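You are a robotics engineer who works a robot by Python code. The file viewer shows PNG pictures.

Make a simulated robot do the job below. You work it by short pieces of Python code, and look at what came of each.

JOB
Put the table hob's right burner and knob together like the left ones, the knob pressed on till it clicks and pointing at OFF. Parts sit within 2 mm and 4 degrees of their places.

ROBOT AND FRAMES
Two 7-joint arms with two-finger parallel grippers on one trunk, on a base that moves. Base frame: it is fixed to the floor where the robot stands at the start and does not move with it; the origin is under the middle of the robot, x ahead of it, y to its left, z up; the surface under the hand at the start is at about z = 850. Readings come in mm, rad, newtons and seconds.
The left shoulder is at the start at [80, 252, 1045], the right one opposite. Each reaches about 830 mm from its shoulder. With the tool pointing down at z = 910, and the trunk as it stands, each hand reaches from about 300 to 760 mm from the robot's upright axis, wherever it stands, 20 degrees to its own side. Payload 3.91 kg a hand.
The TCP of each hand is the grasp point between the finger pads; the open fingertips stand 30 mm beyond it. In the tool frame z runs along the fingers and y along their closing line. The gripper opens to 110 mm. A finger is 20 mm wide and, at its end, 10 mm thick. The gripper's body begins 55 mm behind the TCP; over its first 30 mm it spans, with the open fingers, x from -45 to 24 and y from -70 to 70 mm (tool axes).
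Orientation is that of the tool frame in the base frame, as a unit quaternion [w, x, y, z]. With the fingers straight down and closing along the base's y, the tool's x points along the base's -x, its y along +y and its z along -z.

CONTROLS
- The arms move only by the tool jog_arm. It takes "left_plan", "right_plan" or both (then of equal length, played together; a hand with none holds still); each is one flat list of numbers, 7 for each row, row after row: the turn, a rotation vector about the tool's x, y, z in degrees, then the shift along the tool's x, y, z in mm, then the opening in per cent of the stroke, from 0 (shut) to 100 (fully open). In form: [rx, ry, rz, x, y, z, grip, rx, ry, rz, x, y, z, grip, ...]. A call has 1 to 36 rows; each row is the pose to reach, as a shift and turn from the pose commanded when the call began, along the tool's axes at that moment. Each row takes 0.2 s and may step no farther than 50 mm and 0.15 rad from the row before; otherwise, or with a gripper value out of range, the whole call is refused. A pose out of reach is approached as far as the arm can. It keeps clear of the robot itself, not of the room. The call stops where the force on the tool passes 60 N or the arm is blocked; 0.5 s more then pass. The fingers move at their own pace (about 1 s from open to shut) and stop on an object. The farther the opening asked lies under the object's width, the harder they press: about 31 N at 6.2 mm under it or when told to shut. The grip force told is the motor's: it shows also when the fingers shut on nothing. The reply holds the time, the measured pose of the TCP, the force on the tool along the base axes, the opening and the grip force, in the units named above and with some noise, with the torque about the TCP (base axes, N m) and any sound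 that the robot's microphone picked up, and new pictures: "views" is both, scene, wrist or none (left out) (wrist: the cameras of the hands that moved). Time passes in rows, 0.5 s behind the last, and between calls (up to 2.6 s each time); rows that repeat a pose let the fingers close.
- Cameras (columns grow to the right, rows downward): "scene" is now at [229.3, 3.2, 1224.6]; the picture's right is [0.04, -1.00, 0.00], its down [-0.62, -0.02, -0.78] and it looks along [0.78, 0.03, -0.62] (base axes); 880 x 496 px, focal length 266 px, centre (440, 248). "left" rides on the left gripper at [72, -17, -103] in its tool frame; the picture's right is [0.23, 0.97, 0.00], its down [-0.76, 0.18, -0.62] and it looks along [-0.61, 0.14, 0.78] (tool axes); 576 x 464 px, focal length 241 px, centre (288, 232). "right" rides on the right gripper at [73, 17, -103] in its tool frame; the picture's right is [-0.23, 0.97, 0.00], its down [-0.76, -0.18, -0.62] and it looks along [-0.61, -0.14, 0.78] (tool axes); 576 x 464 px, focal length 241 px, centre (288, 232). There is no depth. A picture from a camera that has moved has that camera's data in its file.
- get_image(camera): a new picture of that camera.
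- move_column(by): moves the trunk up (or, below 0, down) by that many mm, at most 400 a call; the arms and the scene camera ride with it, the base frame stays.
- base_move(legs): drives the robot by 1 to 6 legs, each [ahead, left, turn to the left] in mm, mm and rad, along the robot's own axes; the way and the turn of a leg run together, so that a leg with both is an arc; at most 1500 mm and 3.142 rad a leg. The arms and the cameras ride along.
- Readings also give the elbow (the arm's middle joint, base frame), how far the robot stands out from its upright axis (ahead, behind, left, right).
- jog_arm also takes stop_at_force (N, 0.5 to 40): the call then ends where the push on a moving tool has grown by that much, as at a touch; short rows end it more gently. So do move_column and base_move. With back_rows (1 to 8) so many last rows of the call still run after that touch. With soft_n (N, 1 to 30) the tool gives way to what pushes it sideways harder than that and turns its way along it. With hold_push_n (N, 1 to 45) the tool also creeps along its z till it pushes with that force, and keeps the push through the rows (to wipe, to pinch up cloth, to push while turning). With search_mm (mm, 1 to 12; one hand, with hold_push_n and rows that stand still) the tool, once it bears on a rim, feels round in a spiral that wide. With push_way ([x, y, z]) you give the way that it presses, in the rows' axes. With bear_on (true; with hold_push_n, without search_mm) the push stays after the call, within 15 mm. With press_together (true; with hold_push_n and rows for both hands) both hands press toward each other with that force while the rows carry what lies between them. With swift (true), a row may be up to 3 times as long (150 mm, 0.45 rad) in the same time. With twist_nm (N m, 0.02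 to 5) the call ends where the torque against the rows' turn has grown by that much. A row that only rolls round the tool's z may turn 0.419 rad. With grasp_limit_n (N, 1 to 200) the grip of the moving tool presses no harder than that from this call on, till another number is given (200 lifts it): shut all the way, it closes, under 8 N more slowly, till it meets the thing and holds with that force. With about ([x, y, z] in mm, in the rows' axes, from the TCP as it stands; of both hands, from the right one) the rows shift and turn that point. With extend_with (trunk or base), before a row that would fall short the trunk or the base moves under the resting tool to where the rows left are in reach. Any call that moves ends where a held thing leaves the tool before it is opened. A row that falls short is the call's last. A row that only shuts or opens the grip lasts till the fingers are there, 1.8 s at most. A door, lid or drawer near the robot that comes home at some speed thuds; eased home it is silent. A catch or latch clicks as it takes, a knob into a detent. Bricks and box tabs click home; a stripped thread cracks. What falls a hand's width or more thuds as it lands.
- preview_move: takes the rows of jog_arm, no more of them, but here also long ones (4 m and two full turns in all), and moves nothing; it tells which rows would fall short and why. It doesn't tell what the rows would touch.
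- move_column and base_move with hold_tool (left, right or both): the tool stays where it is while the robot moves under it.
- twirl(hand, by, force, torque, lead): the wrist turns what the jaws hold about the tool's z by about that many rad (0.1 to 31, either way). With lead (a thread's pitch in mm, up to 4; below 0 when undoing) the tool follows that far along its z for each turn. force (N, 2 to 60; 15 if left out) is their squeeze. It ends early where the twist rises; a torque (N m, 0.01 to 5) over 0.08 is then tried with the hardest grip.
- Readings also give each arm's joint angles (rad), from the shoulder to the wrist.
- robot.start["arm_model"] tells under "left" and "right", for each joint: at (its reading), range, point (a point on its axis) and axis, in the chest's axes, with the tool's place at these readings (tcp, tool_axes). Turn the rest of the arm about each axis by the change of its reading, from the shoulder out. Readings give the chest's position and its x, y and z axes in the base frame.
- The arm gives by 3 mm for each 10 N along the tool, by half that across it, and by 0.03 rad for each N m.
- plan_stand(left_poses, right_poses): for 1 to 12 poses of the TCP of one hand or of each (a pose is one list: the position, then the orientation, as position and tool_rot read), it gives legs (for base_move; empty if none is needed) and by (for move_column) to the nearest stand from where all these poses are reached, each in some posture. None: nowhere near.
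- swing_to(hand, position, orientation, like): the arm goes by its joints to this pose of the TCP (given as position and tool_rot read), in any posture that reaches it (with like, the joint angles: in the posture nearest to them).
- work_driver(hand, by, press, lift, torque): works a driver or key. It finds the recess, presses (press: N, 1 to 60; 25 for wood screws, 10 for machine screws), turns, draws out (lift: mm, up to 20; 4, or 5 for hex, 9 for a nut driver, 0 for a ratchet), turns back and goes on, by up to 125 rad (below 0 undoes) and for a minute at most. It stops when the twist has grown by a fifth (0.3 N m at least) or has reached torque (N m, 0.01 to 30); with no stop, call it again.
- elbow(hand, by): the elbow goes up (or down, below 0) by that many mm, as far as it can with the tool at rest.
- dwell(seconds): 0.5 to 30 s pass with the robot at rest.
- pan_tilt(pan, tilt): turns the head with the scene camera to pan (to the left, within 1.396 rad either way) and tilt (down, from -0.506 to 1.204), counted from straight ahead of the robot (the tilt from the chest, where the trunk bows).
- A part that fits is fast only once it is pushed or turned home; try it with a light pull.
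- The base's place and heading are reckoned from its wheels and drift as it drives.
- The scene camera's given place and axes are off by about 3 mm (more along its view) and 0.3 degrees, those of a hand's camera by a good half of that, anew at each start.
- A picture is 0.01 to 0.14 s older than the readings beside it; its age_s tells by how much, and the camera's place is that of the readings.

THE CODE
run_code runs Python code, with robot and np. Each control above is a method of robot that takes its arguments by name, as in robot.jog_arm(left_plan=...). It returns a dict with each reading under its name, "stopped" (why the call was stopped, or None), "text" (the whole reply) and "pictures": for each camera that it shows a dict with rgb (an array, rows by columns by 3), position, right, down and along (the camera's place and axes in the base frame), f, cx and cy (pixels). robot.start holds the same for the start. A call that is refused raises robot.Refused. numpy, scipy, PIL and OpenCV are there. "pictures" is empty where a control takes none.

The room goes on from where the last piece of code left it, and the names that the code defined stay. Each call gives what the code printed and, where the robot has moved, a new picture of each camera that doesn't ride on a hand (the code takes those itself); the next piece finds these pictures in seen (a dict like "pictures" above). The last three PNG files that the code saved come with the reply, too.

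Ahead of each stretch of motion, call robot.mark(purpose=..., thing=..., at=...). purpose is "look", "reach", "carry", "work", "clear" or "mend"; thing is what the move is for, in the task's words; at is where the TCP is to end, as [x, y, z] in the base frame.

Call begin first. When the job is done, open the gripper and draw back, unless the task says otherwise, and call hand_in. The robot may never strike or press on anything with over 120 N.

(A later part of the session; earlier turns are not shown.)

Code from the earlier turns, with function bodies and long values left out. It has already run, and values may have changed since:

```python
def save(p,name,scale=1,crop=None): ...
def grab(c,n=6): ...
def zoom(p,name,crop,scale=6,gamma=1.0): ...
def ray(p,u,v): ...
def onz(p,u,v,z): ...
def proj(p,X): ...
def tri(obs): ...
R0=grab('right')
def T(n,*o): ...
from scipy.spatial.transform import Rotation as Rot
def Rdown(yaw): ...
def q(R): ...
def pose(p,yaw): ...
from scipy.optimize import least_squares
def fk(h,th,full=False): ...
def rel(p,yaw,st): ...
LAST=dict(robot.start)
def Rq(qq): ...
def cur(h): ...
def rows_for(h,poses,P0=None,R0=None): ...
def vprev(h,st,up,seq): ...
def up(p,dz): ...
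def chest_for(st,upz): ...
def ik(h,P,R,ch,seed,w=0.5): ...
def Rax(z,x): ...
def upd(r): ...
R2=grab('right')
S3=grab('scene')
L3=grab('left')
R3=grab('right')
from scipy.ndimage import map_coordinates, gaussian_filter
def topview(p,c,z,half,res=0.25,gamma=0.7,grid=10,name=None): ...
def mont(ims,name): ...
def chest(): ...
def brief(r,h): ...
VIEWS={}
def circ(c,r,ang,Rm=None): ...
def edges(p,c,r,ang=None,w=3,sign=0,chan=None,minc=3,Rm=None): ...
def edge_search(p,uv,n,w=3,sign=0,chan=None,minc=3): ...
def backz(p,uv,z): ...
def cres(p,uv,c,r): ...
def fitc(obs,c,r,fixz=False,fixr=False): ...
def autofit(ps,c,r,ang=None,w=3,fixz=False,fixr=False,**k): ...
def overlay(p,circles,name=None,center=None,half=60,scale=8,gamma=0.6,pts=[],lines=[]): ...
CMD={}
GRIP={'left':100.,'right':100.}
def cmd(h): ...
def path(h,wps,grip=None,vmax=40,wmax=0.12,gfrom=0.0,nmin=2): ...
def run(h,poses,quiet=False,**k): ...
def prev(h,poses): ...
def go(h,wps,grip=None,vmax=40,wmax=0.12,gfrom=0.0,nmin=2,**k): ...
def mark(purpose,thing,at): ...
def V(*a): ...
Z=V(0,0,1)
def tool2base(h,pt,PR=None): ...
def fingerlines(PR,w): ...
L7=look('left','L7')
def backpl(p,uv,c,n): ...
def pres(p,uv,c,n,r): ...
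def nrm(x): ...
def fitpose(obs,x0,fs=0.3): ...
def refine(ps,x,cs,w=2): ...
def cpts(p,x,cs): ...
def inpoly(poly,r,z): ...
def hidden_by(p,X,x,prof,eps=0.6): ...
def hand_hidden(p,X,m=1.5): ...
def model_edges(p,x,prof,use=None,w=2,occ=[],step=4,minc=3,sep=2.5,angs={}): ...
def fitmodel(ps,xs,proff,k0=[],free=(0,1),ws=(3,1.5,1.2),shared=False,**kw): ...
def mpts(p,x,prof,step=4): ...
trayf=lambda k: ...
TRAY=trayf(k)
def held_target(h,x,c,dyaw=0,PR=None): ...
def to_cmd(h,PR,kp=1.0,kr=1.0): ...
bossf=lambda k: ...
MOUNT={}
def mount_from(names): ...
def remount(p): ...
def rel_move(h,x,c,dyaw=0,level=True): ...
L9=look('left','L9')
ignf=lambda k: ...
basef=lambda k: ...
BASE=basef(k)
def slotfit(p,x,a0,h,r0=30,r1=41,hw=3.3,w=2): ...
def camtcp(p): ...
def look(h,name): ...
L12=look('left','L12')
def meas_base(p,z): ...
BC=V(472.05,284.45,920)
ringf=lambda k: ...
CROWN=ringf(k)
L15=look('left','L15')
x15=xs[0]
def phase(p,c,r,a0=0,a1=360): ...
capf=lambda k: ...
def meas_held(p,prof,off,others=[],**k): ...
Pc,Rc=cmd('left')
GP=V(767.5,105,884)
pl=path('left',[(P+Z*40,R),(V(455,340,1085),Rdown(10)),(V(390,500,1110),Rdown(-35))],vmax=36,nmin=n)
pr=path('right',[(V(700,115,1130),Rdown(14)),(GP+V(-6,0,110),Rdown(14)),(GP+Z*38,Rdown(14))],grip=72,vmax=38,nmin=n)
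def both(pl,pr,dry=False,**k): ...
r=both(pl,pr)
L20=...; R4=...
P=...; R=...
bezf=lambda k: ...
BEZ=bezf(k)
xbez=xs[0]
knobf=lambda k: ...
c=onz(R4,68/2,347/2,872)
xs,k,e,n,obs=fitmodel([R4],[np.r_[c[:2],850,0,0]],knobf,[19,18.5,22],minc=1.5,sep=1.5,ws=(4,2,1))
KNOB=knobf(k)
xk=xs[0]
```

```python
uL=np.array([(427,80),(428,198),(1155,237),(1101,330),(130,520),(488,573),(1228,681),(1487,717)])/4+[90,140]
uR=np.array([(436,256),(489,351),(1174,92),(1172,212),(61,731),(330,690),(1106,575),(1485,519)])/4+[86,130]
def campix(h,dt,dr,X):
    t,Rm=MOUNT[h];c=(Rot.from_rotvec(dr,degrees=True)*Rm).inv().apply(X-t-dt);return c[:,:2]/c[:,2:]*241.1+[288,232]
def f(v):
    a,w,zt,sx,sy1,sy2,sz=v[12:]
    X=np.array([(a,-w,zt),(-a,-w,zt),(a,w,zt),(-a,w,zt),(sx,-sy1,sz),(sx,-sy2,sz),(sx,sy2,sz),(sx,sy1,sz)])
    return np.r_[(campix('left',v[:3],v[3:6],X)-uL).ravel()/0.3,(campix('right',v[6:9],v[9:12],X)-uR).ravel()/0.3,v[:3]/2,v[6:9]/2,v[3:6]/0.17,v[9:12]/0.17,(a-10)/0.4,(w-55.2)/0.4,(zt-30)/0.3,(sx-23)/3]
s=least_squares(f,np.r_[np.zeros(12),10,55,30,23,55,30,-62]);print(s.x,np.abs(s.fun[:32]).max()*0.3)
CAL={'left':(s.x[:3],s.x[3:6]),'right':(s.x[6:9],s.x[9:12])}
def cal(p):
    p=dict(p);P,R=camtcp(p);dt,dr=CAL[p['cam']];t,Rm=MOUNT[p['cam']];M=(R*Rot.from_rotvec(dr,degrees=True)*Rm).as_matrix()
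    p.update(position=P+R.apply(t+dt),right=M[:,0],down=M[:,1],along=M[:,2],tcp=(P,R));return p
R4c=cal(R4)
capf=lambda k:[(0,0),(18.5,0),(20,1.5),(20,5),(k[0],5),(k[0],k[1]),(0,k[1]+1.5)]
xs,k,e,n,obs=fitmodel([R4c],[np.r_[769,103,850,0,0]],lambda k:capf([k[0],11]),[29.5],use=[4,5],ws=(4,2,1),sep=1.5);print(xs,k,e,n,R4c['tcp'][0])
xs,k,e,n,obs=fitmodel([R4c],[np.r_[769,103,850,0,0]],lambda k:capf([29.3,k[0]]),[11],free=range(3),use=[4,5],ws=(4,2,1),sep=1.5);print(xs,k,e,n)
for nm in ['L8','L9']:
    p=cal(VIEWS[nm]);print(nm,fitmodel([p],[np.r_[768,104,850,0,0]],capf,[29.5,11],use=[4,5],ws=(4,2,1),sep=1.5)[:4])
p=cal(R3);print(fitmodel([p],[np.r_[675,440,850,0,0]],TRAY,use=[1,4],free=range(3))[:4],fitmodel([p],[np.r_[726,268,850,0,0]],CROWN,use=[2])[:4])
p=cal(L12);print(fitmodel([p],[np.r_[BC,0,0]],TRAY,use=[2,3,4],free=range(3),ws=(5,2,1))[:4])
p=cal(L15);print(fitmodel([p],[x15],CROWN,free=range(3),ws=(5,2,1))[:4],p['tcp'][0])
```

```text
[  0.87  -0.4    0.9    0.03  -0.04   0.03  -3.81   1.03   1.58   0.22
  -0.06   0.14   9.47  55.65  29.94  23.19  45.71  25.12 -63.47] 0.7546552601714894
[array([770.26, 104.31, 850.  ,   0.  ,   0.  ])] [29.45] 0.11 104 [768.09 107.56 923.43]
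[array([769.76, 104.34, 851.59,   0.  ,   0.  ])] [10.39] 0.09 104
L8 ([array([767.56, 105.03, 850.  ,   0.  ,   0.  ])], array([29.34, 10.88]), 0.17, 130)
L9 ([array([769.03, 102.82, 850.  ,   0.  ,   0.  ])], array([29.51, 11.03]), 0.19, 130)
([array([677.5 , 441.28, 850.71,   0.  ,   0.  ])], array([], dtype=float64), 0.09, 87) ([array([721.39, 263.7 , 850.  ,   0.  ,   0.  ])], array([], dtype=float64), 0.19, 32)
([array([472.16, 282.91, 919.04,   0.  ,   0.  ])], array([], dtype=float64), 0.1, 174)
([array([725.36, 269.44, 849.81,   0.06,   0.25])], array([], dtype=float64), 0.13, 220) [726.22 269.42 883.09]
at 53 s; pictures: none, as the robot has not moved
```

```python
def look(h,name):
    p=grab(h);p['cam']=h
    if h!='scene':
        p['read']=cur(h);p['w']=LAST[h+'_grip_width'];p=cal(p)
    VIEWS[name]=p;return p
CAP=capf([29.4,11])
Pc,Rc=cmd('right');CMD['right']=(Pc+V(0.9,1.7,0.3),Rc)
tg=V(770.1,104.3,885.2)
r=go('right',[(tg,Rc)],vmax=14,stop_at_force=4)
R5=look('right','R5');print(R5['tcp'][0])
print(fitmodel([R5],[np.r_[770,104,850,0,0]],CAP,free=range(3),use=[4,5],ws=(4,2,1),sep=1.5)[:4])
P=cur('right')[0]
if not r['stopped'] and np.abs(P-tg).max()<2.5 and abs(P[2]-tg[2])<1.3:
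    r=run('right',[(tg,Rc,43)]*2)
    R6=look('right','R6');zoom(R6,'a.png',(0,60,440,320),3,0.7)
    xs,_,e,n,obs=fitmodel([R6],[np.r_[R6['tcp'][0][:2],850,0,0]],CAP,free=range(3),use=[4,5],ws=(4,2,1),sep=1.5);print(xs,e,n,R6['tcp'][0]);x6=xs[0]
```

```text
clock: 55.4
right_position: [770.5, 102.6, 885.0]
right_tool_rot: [-0.001, -0.121, 0.993, -0.001]
right_wrist_force: [-1.2, 0.0, 0.1]
right_moment: [-0.01, 0.01, 0.0]
right_grip_width: 79.3
right_grasp_force: 0.1
right_joint angles: [1.613, 0.079, -1.796, 0.613, -1.489, 1.274, -2.635]
right joints allow a turn about the tool's z of: [5.585, -0.349]
chest position: [144.6, 99.2, 1239.8]
stopped: None
err [ 0.4 -1.7 -0.2] [-0.13  0.1  -0.11] rows 5
[769.95 102.49 885.07]
([array([770.16, 104.07, 850.61,   0.  ,   0.  ])], array([], dtype=float64), 0.1, 99)
clock: 56.1
right_position: [770.5, 102.7, 885.0]
right_tool_rot: [-0.001, -0.121, 0.993, -0.001]
right_wrist_force: [-0.9, 0.4, 0.5]
right_mean force: [0.1, 0.25, 0.29]
right_moment: [0.02, -0.02, 0.0]
right_grip_width: 58.0
right_grasp_force: 31.0
right_joint angles: [1.613, 0.079, -1.796, 0.613, -1.489, 1.274, -2.635]
right joints allow a turn about the tool's z of: [5.585, -0.349]
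chest position: [144.6, 99.2, 1239.8]
stopped: None
err [ 0.4 -1.6 -0.2] [-0.13  0.1  -0.11] rows 2
[array([770.49, 102.48, 850.66,   0.  ,   0.  ])] 0.1 81 [769.86 102.54 885.18]
at 56 s; pictures: scene, a.png
```

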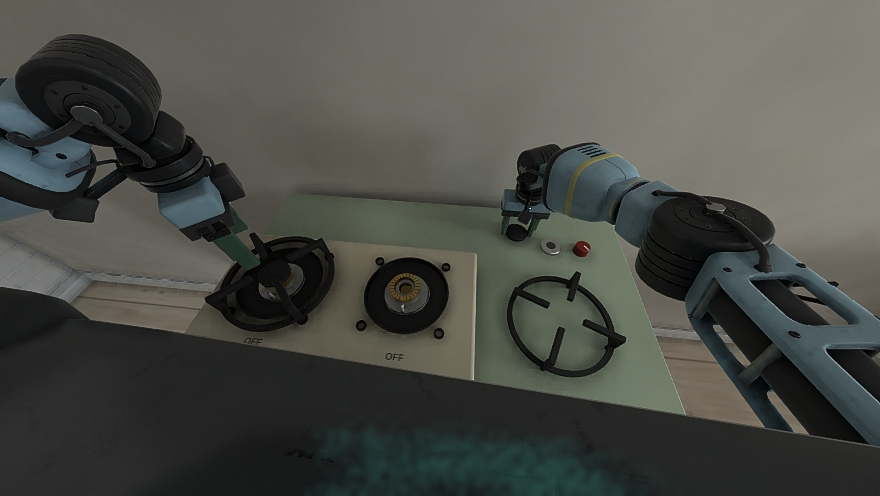

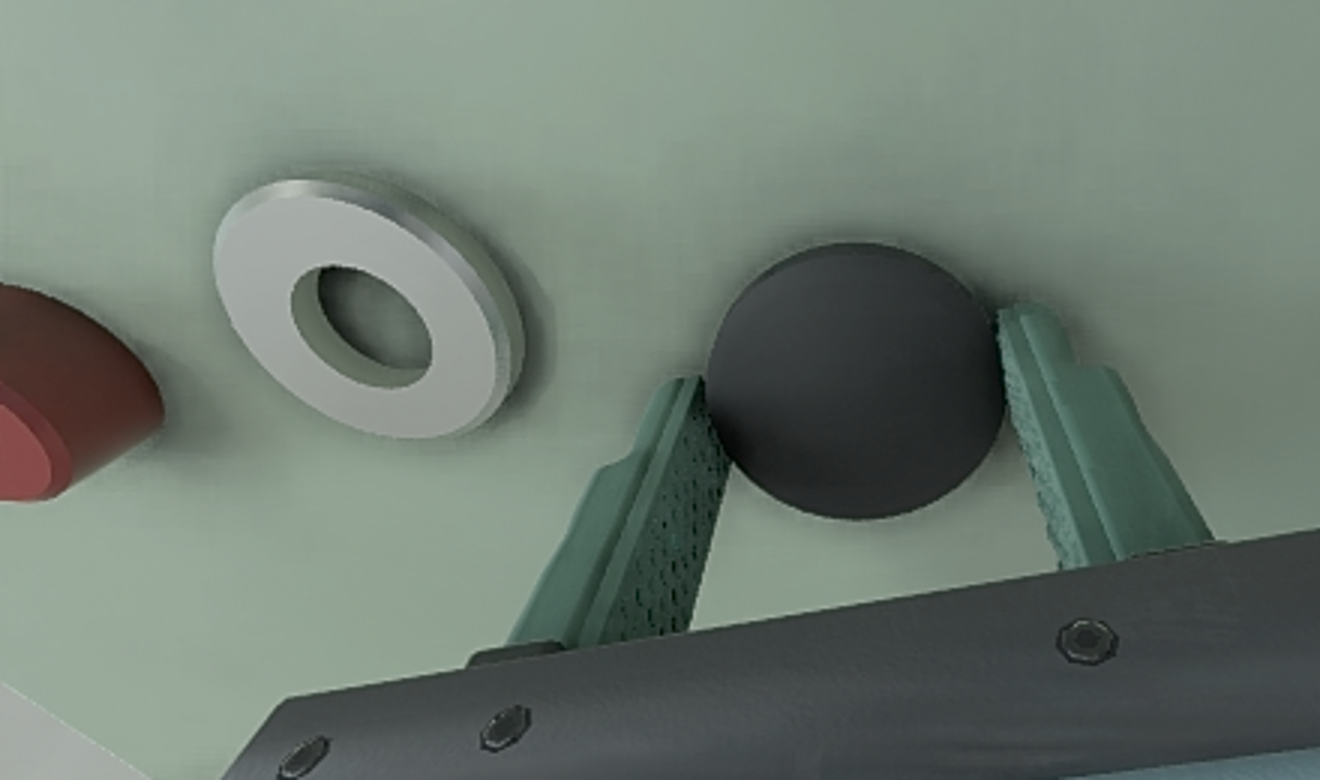

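```python
Pc,Rc=cmd('right');tg=V(472.0,284.6,992)
mark('carry','burner cap',[472,284.6,982.5])
r=go('right',[(Pc+Z*35,Rc),(Pc+V(-35,22,115),Rdown(16)),(V(520,256,1022),Rdown(24)),(tg+Z*10,Rdown(25)),(tg,Rdown(25))],vmax=32)
R7=look('right','R7');zoom(R7,'a.png',(110,20,470,320),4,0.7);print(R7['tcp'][0])
def meas_cap(p):
    P,R=p['tcp'];t=np.degrees((R*Rdown(25).inv()).as_rotvec())
    xs,_,e,n,obs=fitmodel([p],[np.r_[P+V(0.6,0,-34.5),t[0]+.13,t[1]-.1]],CAP,free=range(3),use=[4,5],ws=(2,1.2,1),sep=1.5,minc=2);xh=xs[0];print('held',xh,e,n)
    occ=[(xh,CAP),(np.r_[BC+Z*6,0,0],BASE),(np.r_[BC+Z*21,0,0],CROWN)]
    xs,_,e,n,obs=fitmodel([p],[np.r_[BC,0,0]],TRAY,free=range(5),use=[2,3,4],ws=(6,3,1),occ=occ,minc=2);xt=xs[0];print('tray',xt,e,n)
    xs,_,e,n,obs=fitmodel([p],[xt+[0,0.6,6,0,0]],BASE,use=[2],ws=(2,1),occ=[occ[0],occ[2]],minc=1.5,sep=1.0,step=2);xb=xs[0];print('base',xb,e,n)
    return xh,xt,xb
xh,xt,xb=meas_cap(R7)
```

```text
clock: 59.9
right_position: [471.7, 285.1, 990.9]
right_tool_rot: [0.001, -0.216, 0.976, 0.0]
right_wrist_force: [-0.7, 0.8, -1.8]
right_moment: [0.03, 0.0, -0.01]
right_grip_width: 58.0
right_grasp_force: 31.4
right_joint angles: [1.854, -0.112, -1.772, 1.538, -1.524, 1.367, -1.733]
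right joints allow a turn about the tool's z of: [4.712, -1.222]
chest position: [145.1, 99.1, 1239.3]
stopped: None
err [-0.3  0.5 -1.1] [ 0.02 -0.11 -0.04] rows 17
[470.47 285.73 990.59]
held [470.96 285.92 956.67   0.17  -0.16] 0.19 77
tray [471.93 283.91 918.94  -0.01  -0.1 ] 0.1 180
base [471.64 284.74 924.94  -0.01  -0.1 ] 0.19 38
at 60 s; pictures: scene, a.png
```

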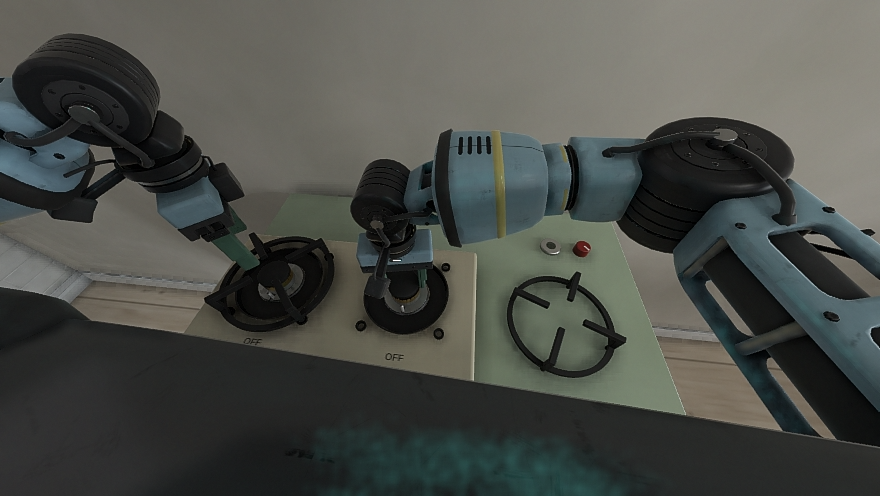

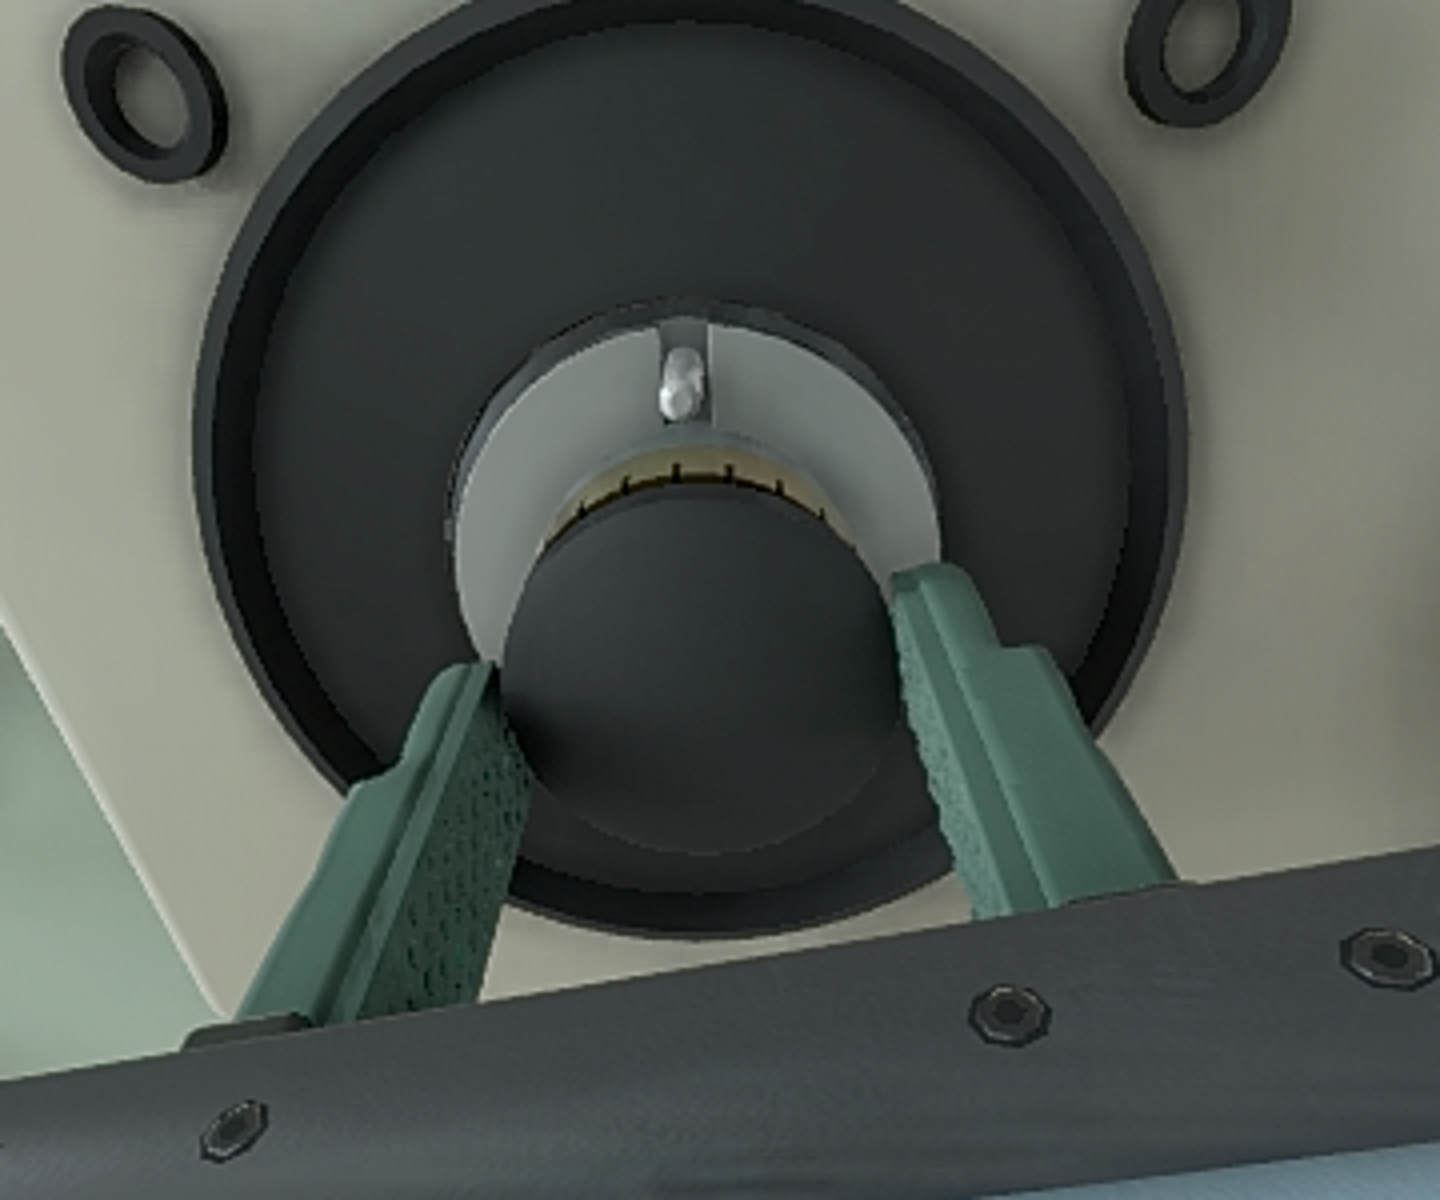

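```python
xs,_,e,n,obs=fitmodel([R7],[xb+[0,0,15,0,0]],CROWN,use=[2],ws=(1.5,1),occ=[(xh,CAP)],minc=1.5,sep=1.0,step=2);print('crown',xs[0],e,n)
Pc,Rc=cmd('right');g=GRIP['right']
ps=[(Pc+V(0.5,-0.8,-d),Rc,g) for d in (2,4,5.5,7,8.5,9.5,10.5,11.5,12.5,13.5)]
r=run('right',ps,stop_at_force=6)
R8=look('right','R8');zoom(R8,'a.png',(140,80,440,320),4,0.7);print(R8['tcp'][0])
xh,xt,xb=meas_cap(R8);print(xh[2]-xt[2])
```

```text
crown [472.45 285.33 939.94  -0.01  -0.1 ] 0.11 53
clock: 61.8
right_position: [470.8, 282.4, 984.1]
right_tool_rot: [0.001, -0.216, 0.976, 0.0]
right_wrist_force: [-0.3, 0.4, -1.6]
right_moment: [-0.01, -0.01, -0.02]
right_grip_width: 58.0
right_grasp_force: 31.1
right_joint angles: [1.845, -0.105, -1.778, 1.543, -1.532, 1.36, -1.733]
right joints allow a turn about the tool's z of: [4.712, -1.222]
chest position: [144.9, 99.4, 1239.2]
stopped in row 7 (right hand): the force on the tool changed by as much as was asked; the commanded pose now lies on the row's line, as far along as the tool got
stopped: stopped in row 7 (right hand): the force on the tool changed by as much as was asked; the commanded pose now lies on the row's line, as far along as the tool got
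err [-1.7 -1.4  5.6] [ 0.02 -0.11 -0.04] rows 10
[471.43 282.33 985.53]
held [471.9  282.56 951.69   0.13  -0.2 ] 0.14 83
tray [471.91 283.09 919.72  -0.05  -0.18] 0.11 177
base [471.59 283.19 925.72  -0.05  -0.18] 0.17 37
31.971919221953726
at 62 s; pictures: scene, a.png
```

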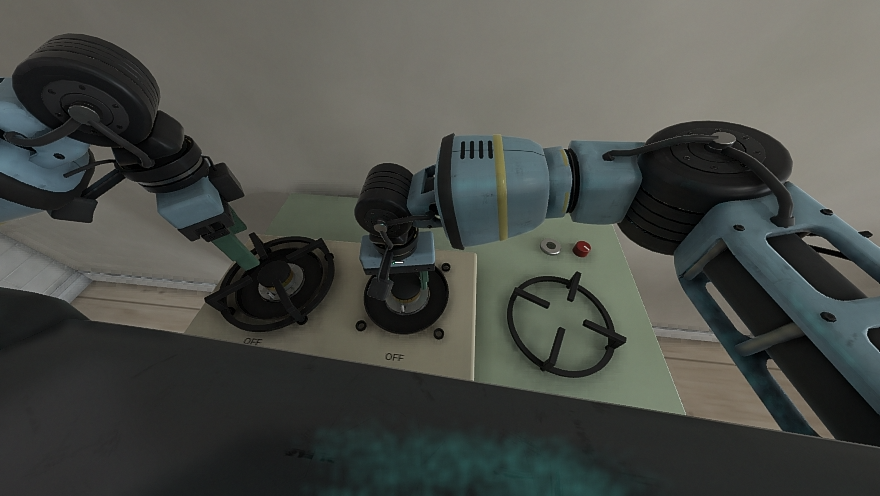

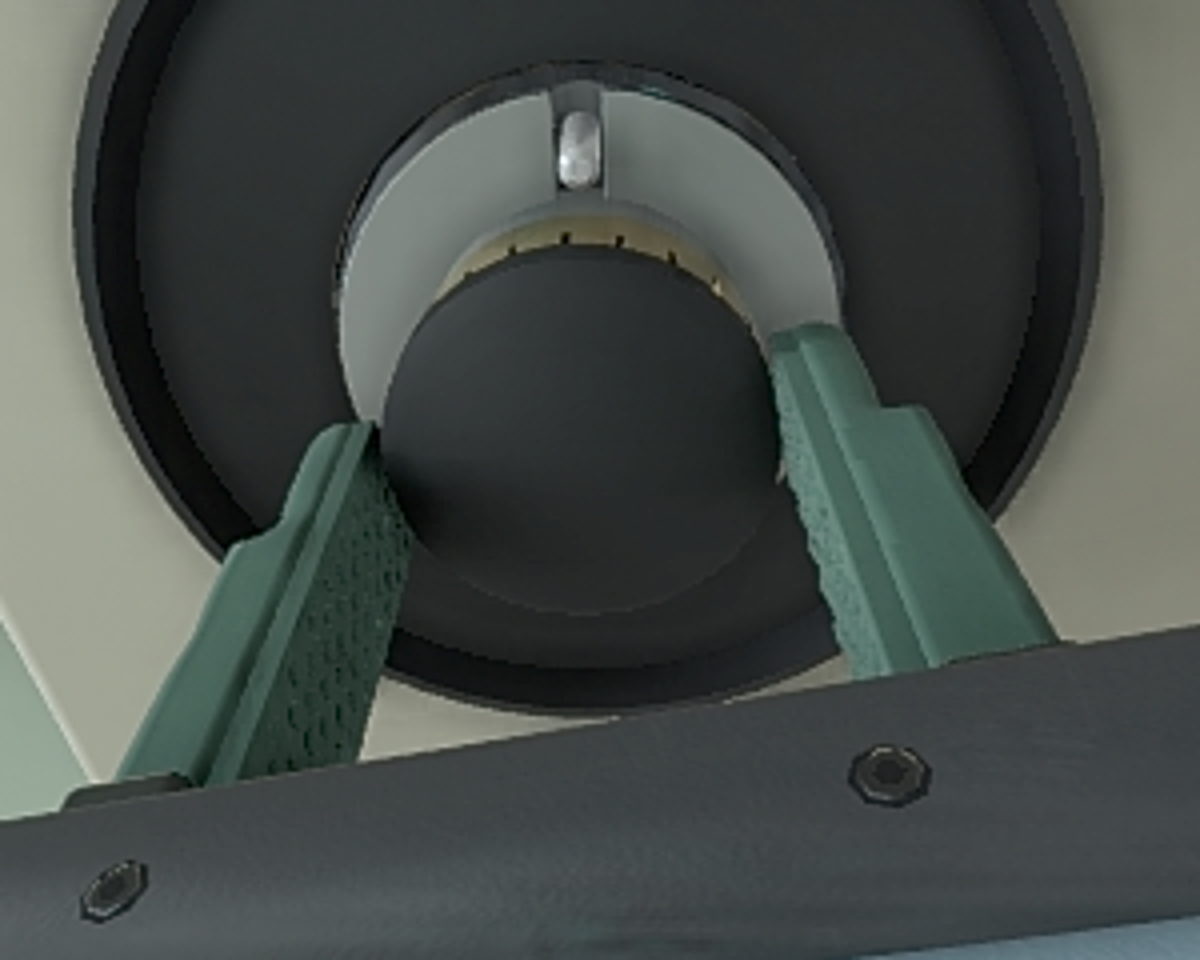

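```python
L20c=cal(L20);L7c=cal(L7)
xs,_,e,n,obs=fitmodel([L20c],[np.r_[410,536,919.2,0,0]],TRAY,use=[2,3,4],ws=(4,2,1),minc=1.5);print(xs,e,n);xl=xs[0]
def box_edges(x0,x1,hw,z0,z1):
    c=[(x,y,z) for x in(x0,x1) for y in(-hw,hw) for z in(z0,z1)]
    return [(V(*a),V(*b)) for i,a in enumerate(c) for b in c[i+1:] if sum(u!=v for u,v in zip(a,b))==1]
def sup_lines(c,yaw,k,Rm=Rot.identity()):
    ri,ro,hw,zt,zb,pi,zr=k;out=[]
    for j in range(4):
        R=Rm*Rot.from_euler('z',yaw+90*j,degrees=True)
        for a,b in box_edges(ri,ro,hw,zb,zt)+box_edges(pi,ro,hw,zr,zb): out.append((c+R.apply(a),c+R.apply(b)))
    return out
ks=[36,108,5,53,43,98,18]
c=V(xl[0],xl[1],920)
overlay(L20c,[np.r_[c+Z*18,98.5],np.r_[c+Z*18,107.5]],'a.png',center=(330,118),half=120,scale=5,gamma=.5,lines=sup_lines(c,59.1,ks))
overlay(L7c,[np.r_[c+Z*18+[0,2,0],98.5],np.r_[c+Z*18+[0,2,0],107.5]],'b.png',center=(450,205),half=135,scale=5,gamma=.5,lines=sup_lines(c+[0,2,0],59.1,ks));
```

```text
[array([408.52, 535.6 , 919.2 ,   0.  ,   0.  ])] 0.33 185
at 62 s; pictures: a.png, b.png
```

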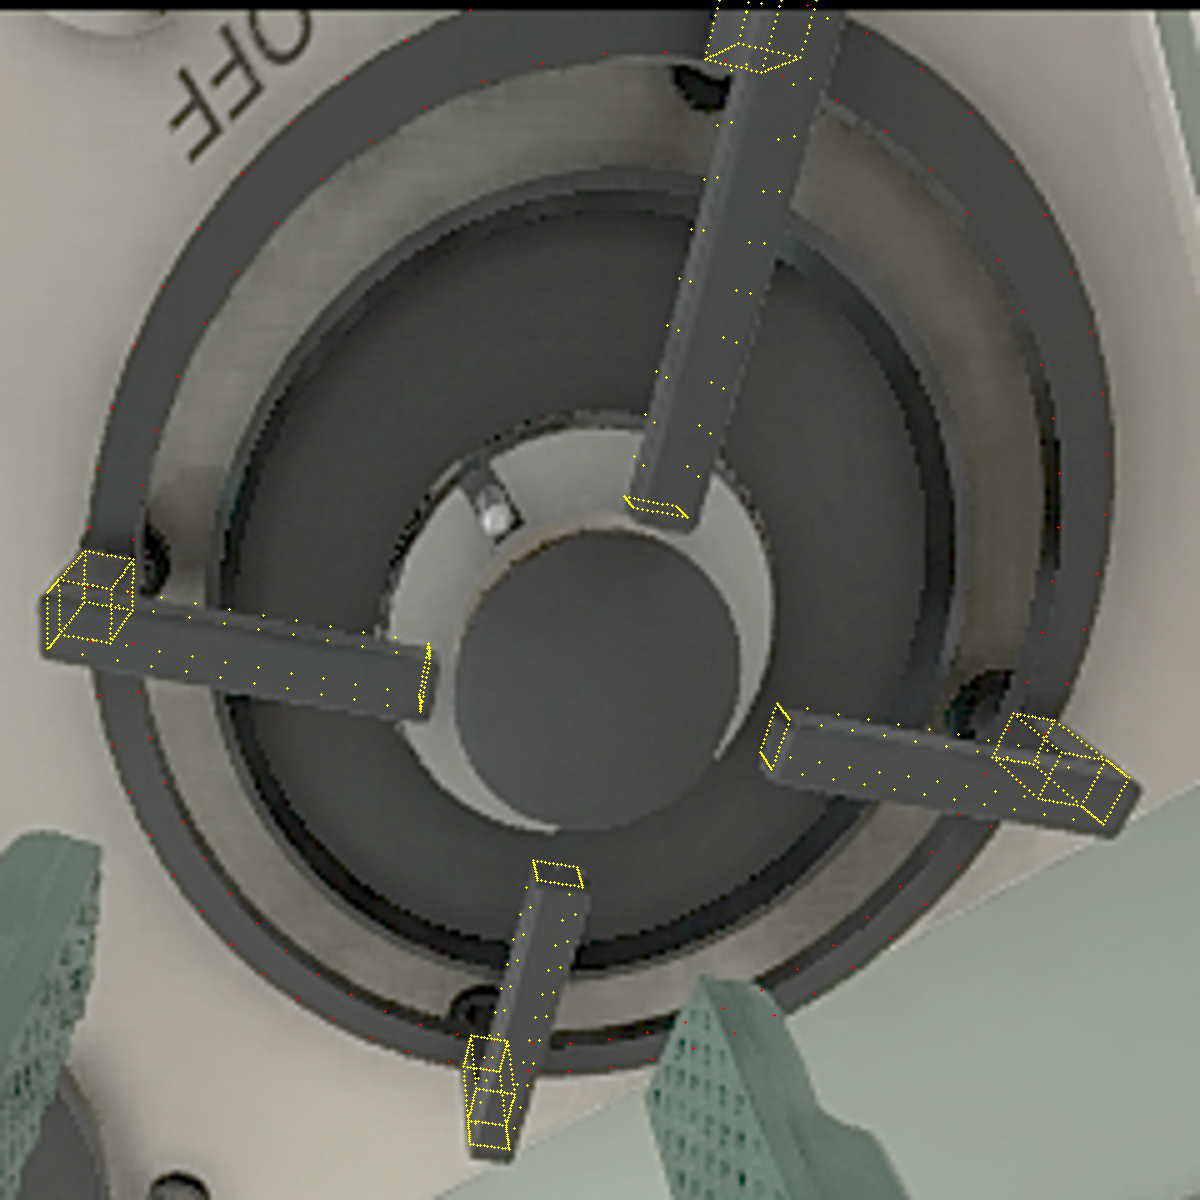

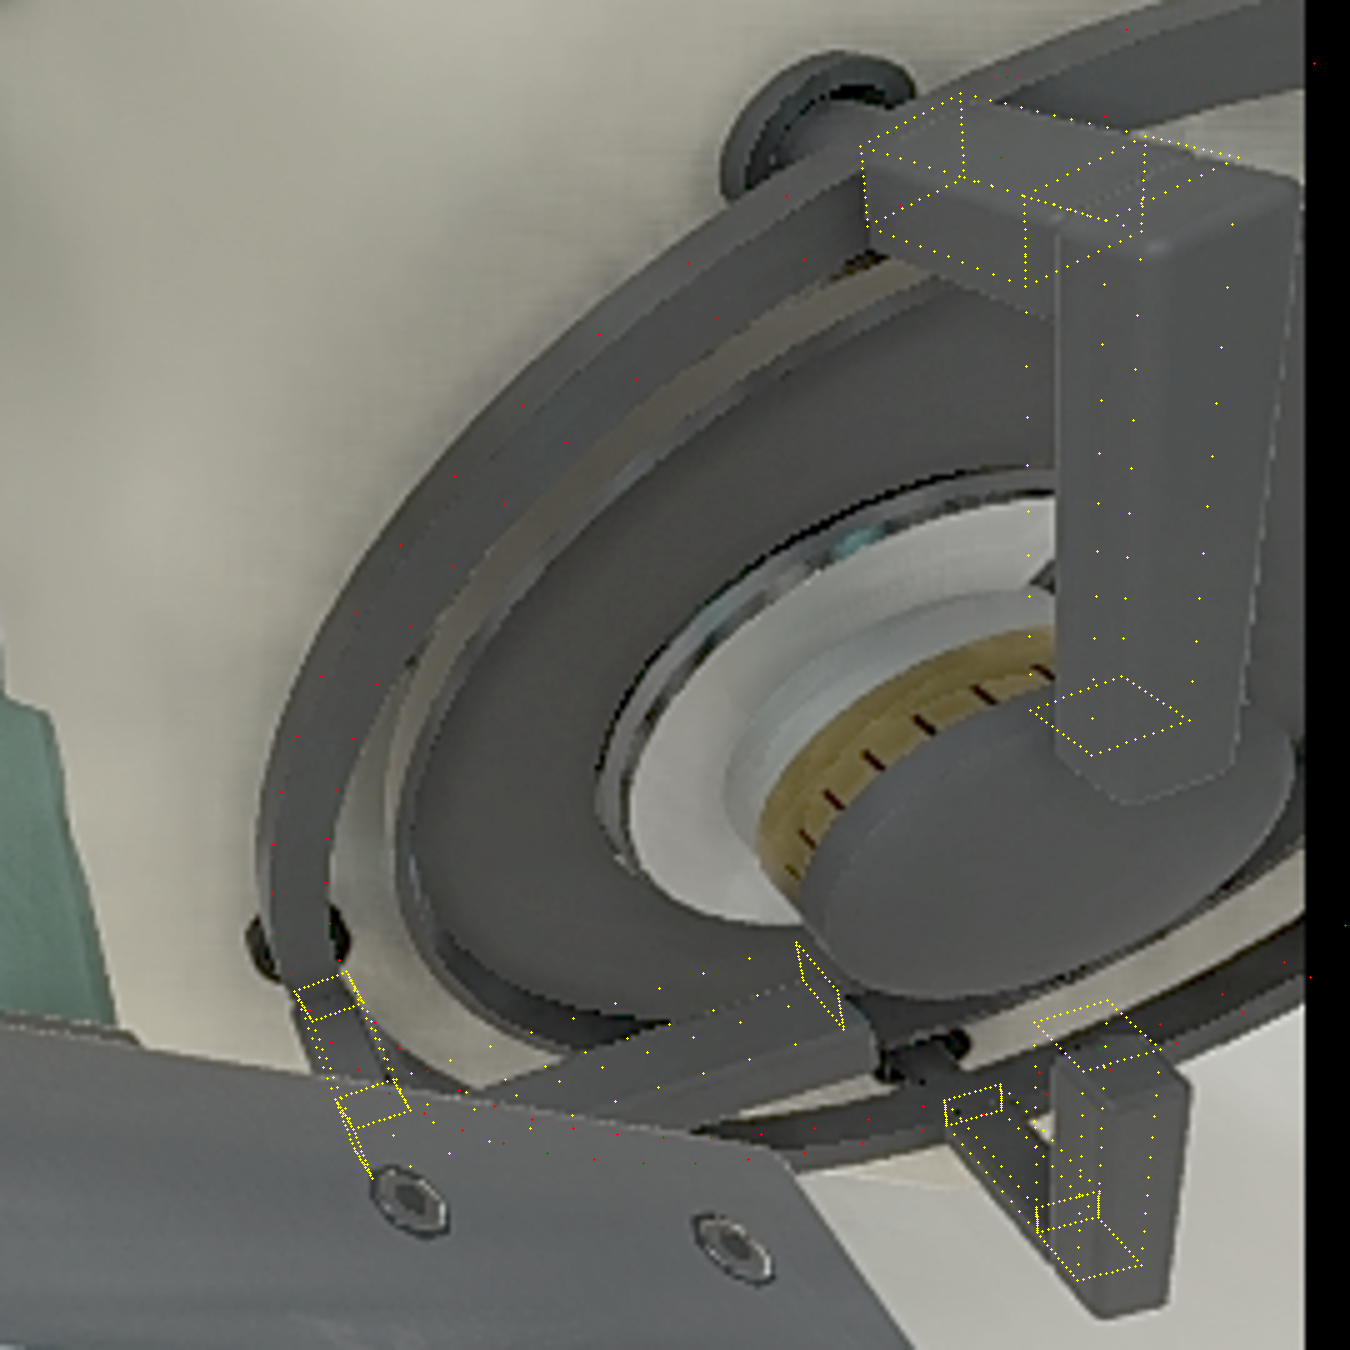

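```python
def supR(x): return nrm(x)*Rot.from_euler('z',x[5],degrees=True)
RZ4=[Rot.from_euler('z',90*j,degrees=True).as_matrix() for j in range(4)]
def sup_samples(k):
    ri,ro,hw,zt,zb,pi,r0,r1,z0,z1=k;P=[];D=[]
    a=np.radians(np.arange(1.5,360,3.))
    for r in(r0,r1):
        for z in(z0,z1):
            P.append(np.c_[r*np.cos(a),r*np.sin(a),z+0*a]);D.append(np.c_[-np.sin(a),np.cos(a),0*a])
    E=box_edges(ri,ro,hw,zb,zt)+[(V(x,y,z1),V(x,y,zb)) for x in(pi,ro) for y in(-hw,hw)]
    for M in RZ4:
        for a_,b_ in E:
            L=np.linalg.norm(b_-a_);t=np.linspace(.05,.95,16) if L>50 else (np.linspace(.1,.9,6) if L>17 else np.linspace(.3,.7,3))
            P.append((a_+t[:,None]*(b_-a_))@M.T);D.append(np.tile(M@(b_-a_)/L,(len(t),1)))
    return np.concatenate(P),np.concatenate(D)
def sup_inside(Q,k):
    ri,ro,hw,zt,zb,pi,r0,r1,z0,z1=k
    x,y,z=np.abs(Q[...,0]),np.abs(Q[...,1]),Q[...,2];r=np.hypot(x,y);u=np.maximum(x,y);v=np.minimum(x,y)
    return ((r>r0)&(r<r1)&(z>z0)&(z<z1))|((v<hw)&(u<ro)&(z<zt)&(((u>ri)&(z>zb))|((u>pi)&(z>z0))))|((np.hypot(u-103,v)<5)&(z>0)&(z<z1))
def sup_obs(p,x,k,w,occ=[],minc=3,sign=1):
    P,D=sup_samples(k);R=supR(x);c=R.inv().apply(np.array(p['position'])-x[:3])
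    d=c-P;d/=np.linalg.norm(d,axis=1)[:,None];N=np.cross(d,D);N/=np.linalg.norm(N,axis=1)[:,None]
    t=np.r_[np.arange(-70,-8,1.5),np.arange(-8,8,0.25),np.arange(8,70,1.5)]
    hit=lambda o:sup_inside((P+N*o)[:,None]+d[:,None]*t[None,:,None],k).any(1)
    a,b=hit(0.3),hit(-0.3);a2,b2=hit(2.5),hit(-2.5);ok=(a!=b)&(a2!=b2);sg=np.where(a,-1,1)
    X=x[:3]+R.apply(P);ok&=~hand_hidden(p,X,2.5)
    for xo,po in occ: ok&=~hidden_by(p,X,xo,po)
    uv=proj(p,X);tt=proj(p,X+R.apply(D))-uv;n=np.c_[tt[:,1],-tt[:,0]];n/=np.linalg.norm(n,axis=1)[:,None]
    n*=np.sign(((proj(p,X+R.apply(N*sg[:,None]))-uv)*n).sum(1))[:,None]
    H,W=p['rgb'].shape[:2];ok&=(uv[:,0]>4)&(uv[:,0]<W-4)&(uv[:,1]>4)&(uv[:,1]<H-4)&((X-p['position'])@p['along']>20)
    idx=np.where(ok)[0];im=gaussian_filter(p['rgb'].astype(float).mean(2),0.6);s=np.arange(-w-.5,w+.51,0.1)
    Q=uv[idx,None]+s[None,:,None]*n[idx,None];Vv=map_coordinates(im,[Q[...,1]-.5,Q[...,0]-.5],order=3,mode='nearest');G=Vv[:,10:]-Vv[:,:-10]
    if sign==0: G=np.abs(G)
    j=G.argmax(1);good=(j>0)&(j<G.shape[1]-1)&(G.max(1)>minc)
    return idx[good],(uv[idx]+s[5:-5][j][:,None]*n[idx])[good],n[idx][good],uv[idx]
def fitsup(ps,xs,k,free=(0,1,5),kfree=(),ws=(4,2,1.2),**kw):
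    xs=[np.array(x,float) for x in xs];k=np.array(k,float);k0=k.copy();free=list(free);kfree=list(kfree);nf=len(free)
    for w in ws:
        obs=[sup_obs(p,x,k,w,**kw) for p,x in zip(ps,xs)];P0=sup_samples(k)[0]
        def un(v):
            ys=[x.copy() for x in xs];kk=k.copy();kk[kfree]=v[len(xs)*nf:]
            for a,y in enumerate(ys): y[free]=v[a*nf:(a+1)*nf]
            return ys,kk
        def f(v):
            ys,kk=un(v);P=sup_samples(kk)[0] if kfree else P0
            return np.concatenate([((proj(p,y[:3]+supR(y).apply(P[o[0]]))-o[1])*o[2]).sum(1) for p,y,o in zip(ps,ys,obs)]+[(kk-k0)[kfree]*0.2])
        s=least_squares(f,np.r_[np.concatenate([x[free] for x in xs]),k[kfree]],loss='soft_l1',f_scale=0.3)
        xs,k=un(s.x)
    return xs,k,round(float(np.median(np.abs(s.fun))),2),len(s.fun),obs
KS=[34,108,5.2,56,45,97,98,108,11,19]
xs,k,e,n,obs=fitsup([L20c,L7c],[np.r_[408.5,535.6,920,0,0,59.1],np.r_[409,537.6,920,0,0,59.1]],KS,kfree=range(10));print(xs,k,e,n);KS=k;XLS=xs
R3c=cal(R3);L3['tcp']=camtcp(L3);L3c=cal(L3)
a=onz(R3c,398/2,108/2,906);b=onz(R3c,404/2,196/2,906);print(a,b,np.degrees(np.arctan2(*(b-a)[1::-1])))
x0=np.r_[(a+b)[:2]/2,850,0,0,np.degrees(np.arctan2(*(b-a)[1::-1]))]
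for p in (R3c,L3c,S3,cal(R0)):
    xs,_,e,n,obs=fitsup([p],[x0],KS);print(xs,e,n)
xs,_,e,n,obs=fitsup([R3c],[x0],KS);xsup=xs[0]
overlay(R3c,[],'a.png',center=(200,70),half=75,scale=6,pts=[obs[0][3]]);
```

```text
[array([407.57, 535.57, 920.  ,   0.  ,   0.  ,  58.98]), array([409.5 , 534.32, 920.  ,   0.  ,   0.  ,  59.13])] [ 34.2  107.06   5.43  61.53  51.92  96.08  96.68 106.37  15.18  24.12] 0.13 388
[516.68 -17.87 906.  ] [587.35 -30.17 906.  ] -9.875620171271823
[array([551.56, -23.37, 850.  ,   0.  ,   0.  ,  -9.41])] 0.4 383
[array([547.75, -24.25, 850.  ,   0.  ,   0.  ,  -9.58])] 0.2 271
[array([543.81, -27.87, 850.  ,   0.  ,   0.  ,  -9.36])] 0.51 381
[array([550.81, -23.58, 850.  ,   0.  ,   0.  ,  -9.24])] 0.4 368
at 62 s; pictures: a.png
```

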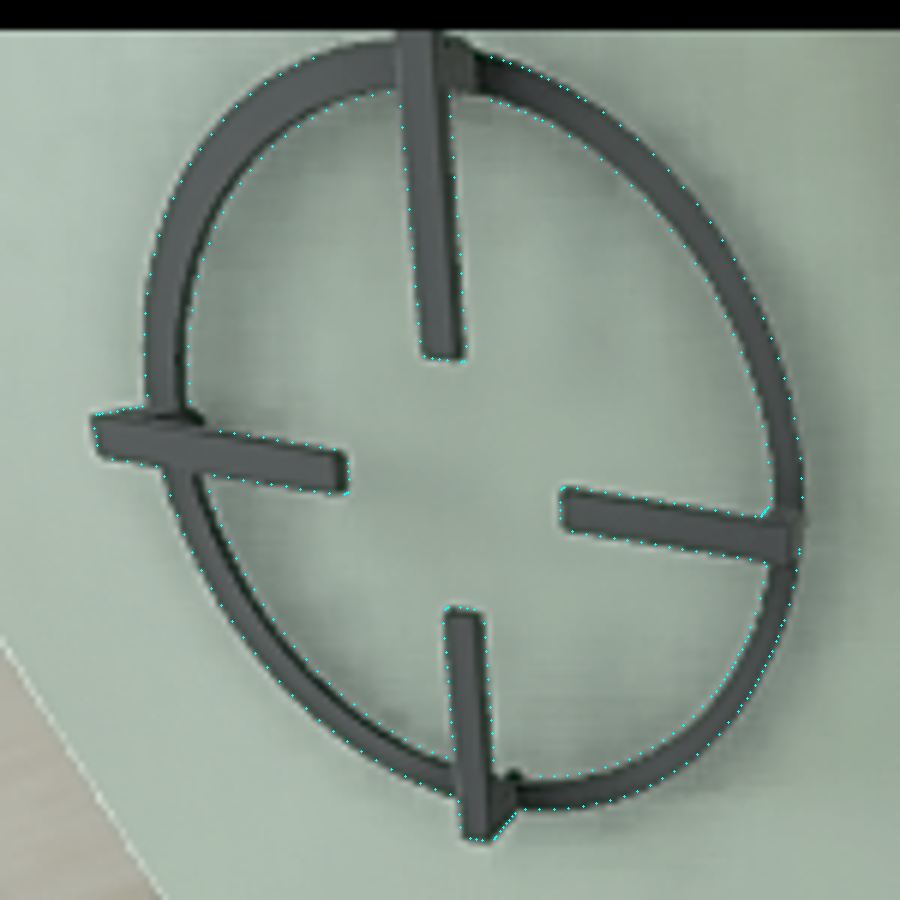

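```python
KS=[34.7,108.6,5.5,59,49,97.5,98,108,12,21]
xs,k,e,n,obs=fitsup([L20c,L7c,R3c,cal(R0)],[np.r_[408.5,535.6,920,0,0,59.1],np.r_[409.8,537.3,920,0,0,59.1],xsup,xsup],KS,kfree=[0,1,2,3,4,5,8,9],ws=(3,1.5,1));print(xs,k,e,n);KS=k
SC=V(550.2,-23.7,850);sy=-9.4
GS=SC+Rot.from_euler('z',sy+90,degrees=True).apply([(KS[0]+KS[1])/2,0,KS[3]+17]);print(GS)
assert abs(GS[2]-926)<3
P,R=cur('right');CMD['right']=(V(472.5,283.8,P[2]),Rdown(25));P,R=cmd('right')
mark('clear','burner cap',P+Z*30)
run('right',[(P,R,66)],quiet=True)
mark('reach','pan support',GS)
r=go('right',[(P+Z*28,R),(V(510,190,1035),Rdown(10)),(GS+V(-4,10,85),Rdown(-8)),(GS+Z*36,Rdown(sy))],grip=88,gfrom=0.3,vmax=36)
R9=look('right','R9');zoom(R9,'a.png',(0,0,576,464),2,0.7);print(R9['tcp'][0])
xs,k,e,n,obs=fitsup([R9],[np.r_[SC,0,0,sy]],KS,free=range(6));print(xs,e,n)
S9=look('scene','S9');zoom(S9,'b.png',(200,225,470,350),6,0.6)
```

```text
[array([408.72, 535.68, 920.  ,   0.  ,   0.  ,  58.98]), array([409.65, 538.02, 920.  ,   0.  ,   0.  ,  59.1 ]), array([552.04, -24.36, 850.  ,   0.  ,   0.  ,  -9.41]), array([552.63, -23.58, 850.  ,   0.  ,   0.  ,  -9.24])] [ 34.52 108.45   5.53  59.18  49.32  97.66  98.   108.    12.2   20.4 ] 0.17 1131
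[561.88  46.83 926.18]
clock: 65.2
right_position: [562.8, 44.5, 962.6]
right_tool_rot: [0.0, 0.081, 0.997, 0.002]
right_wrist_force: [-0.4, 0.2, -0.2]
right_moment: [-0.03, 0.01, -0.01]
right_grip_width: 97.1
right_grasp_force: 0.1
right_joint angles: [1.861, 0.614, -1.881, 1.974, -1.648, 1.292, -1.41]
right joints allow a turn about the tool's z of: [4.363, -1.571]
chest position: [145.0, 99.2, 1239.1]
stopped: None
err [ 0.92 -2.33  0.42] [ 0.23 -0.02  0.11] rows 12
[562.54  44.4  962.53]
[array([549.16, -27.08, 850.77,  -0.21,  -0.28,  -9.39])] 0.19 303
at 65 s; pictures: scene, a.png, b.png
```

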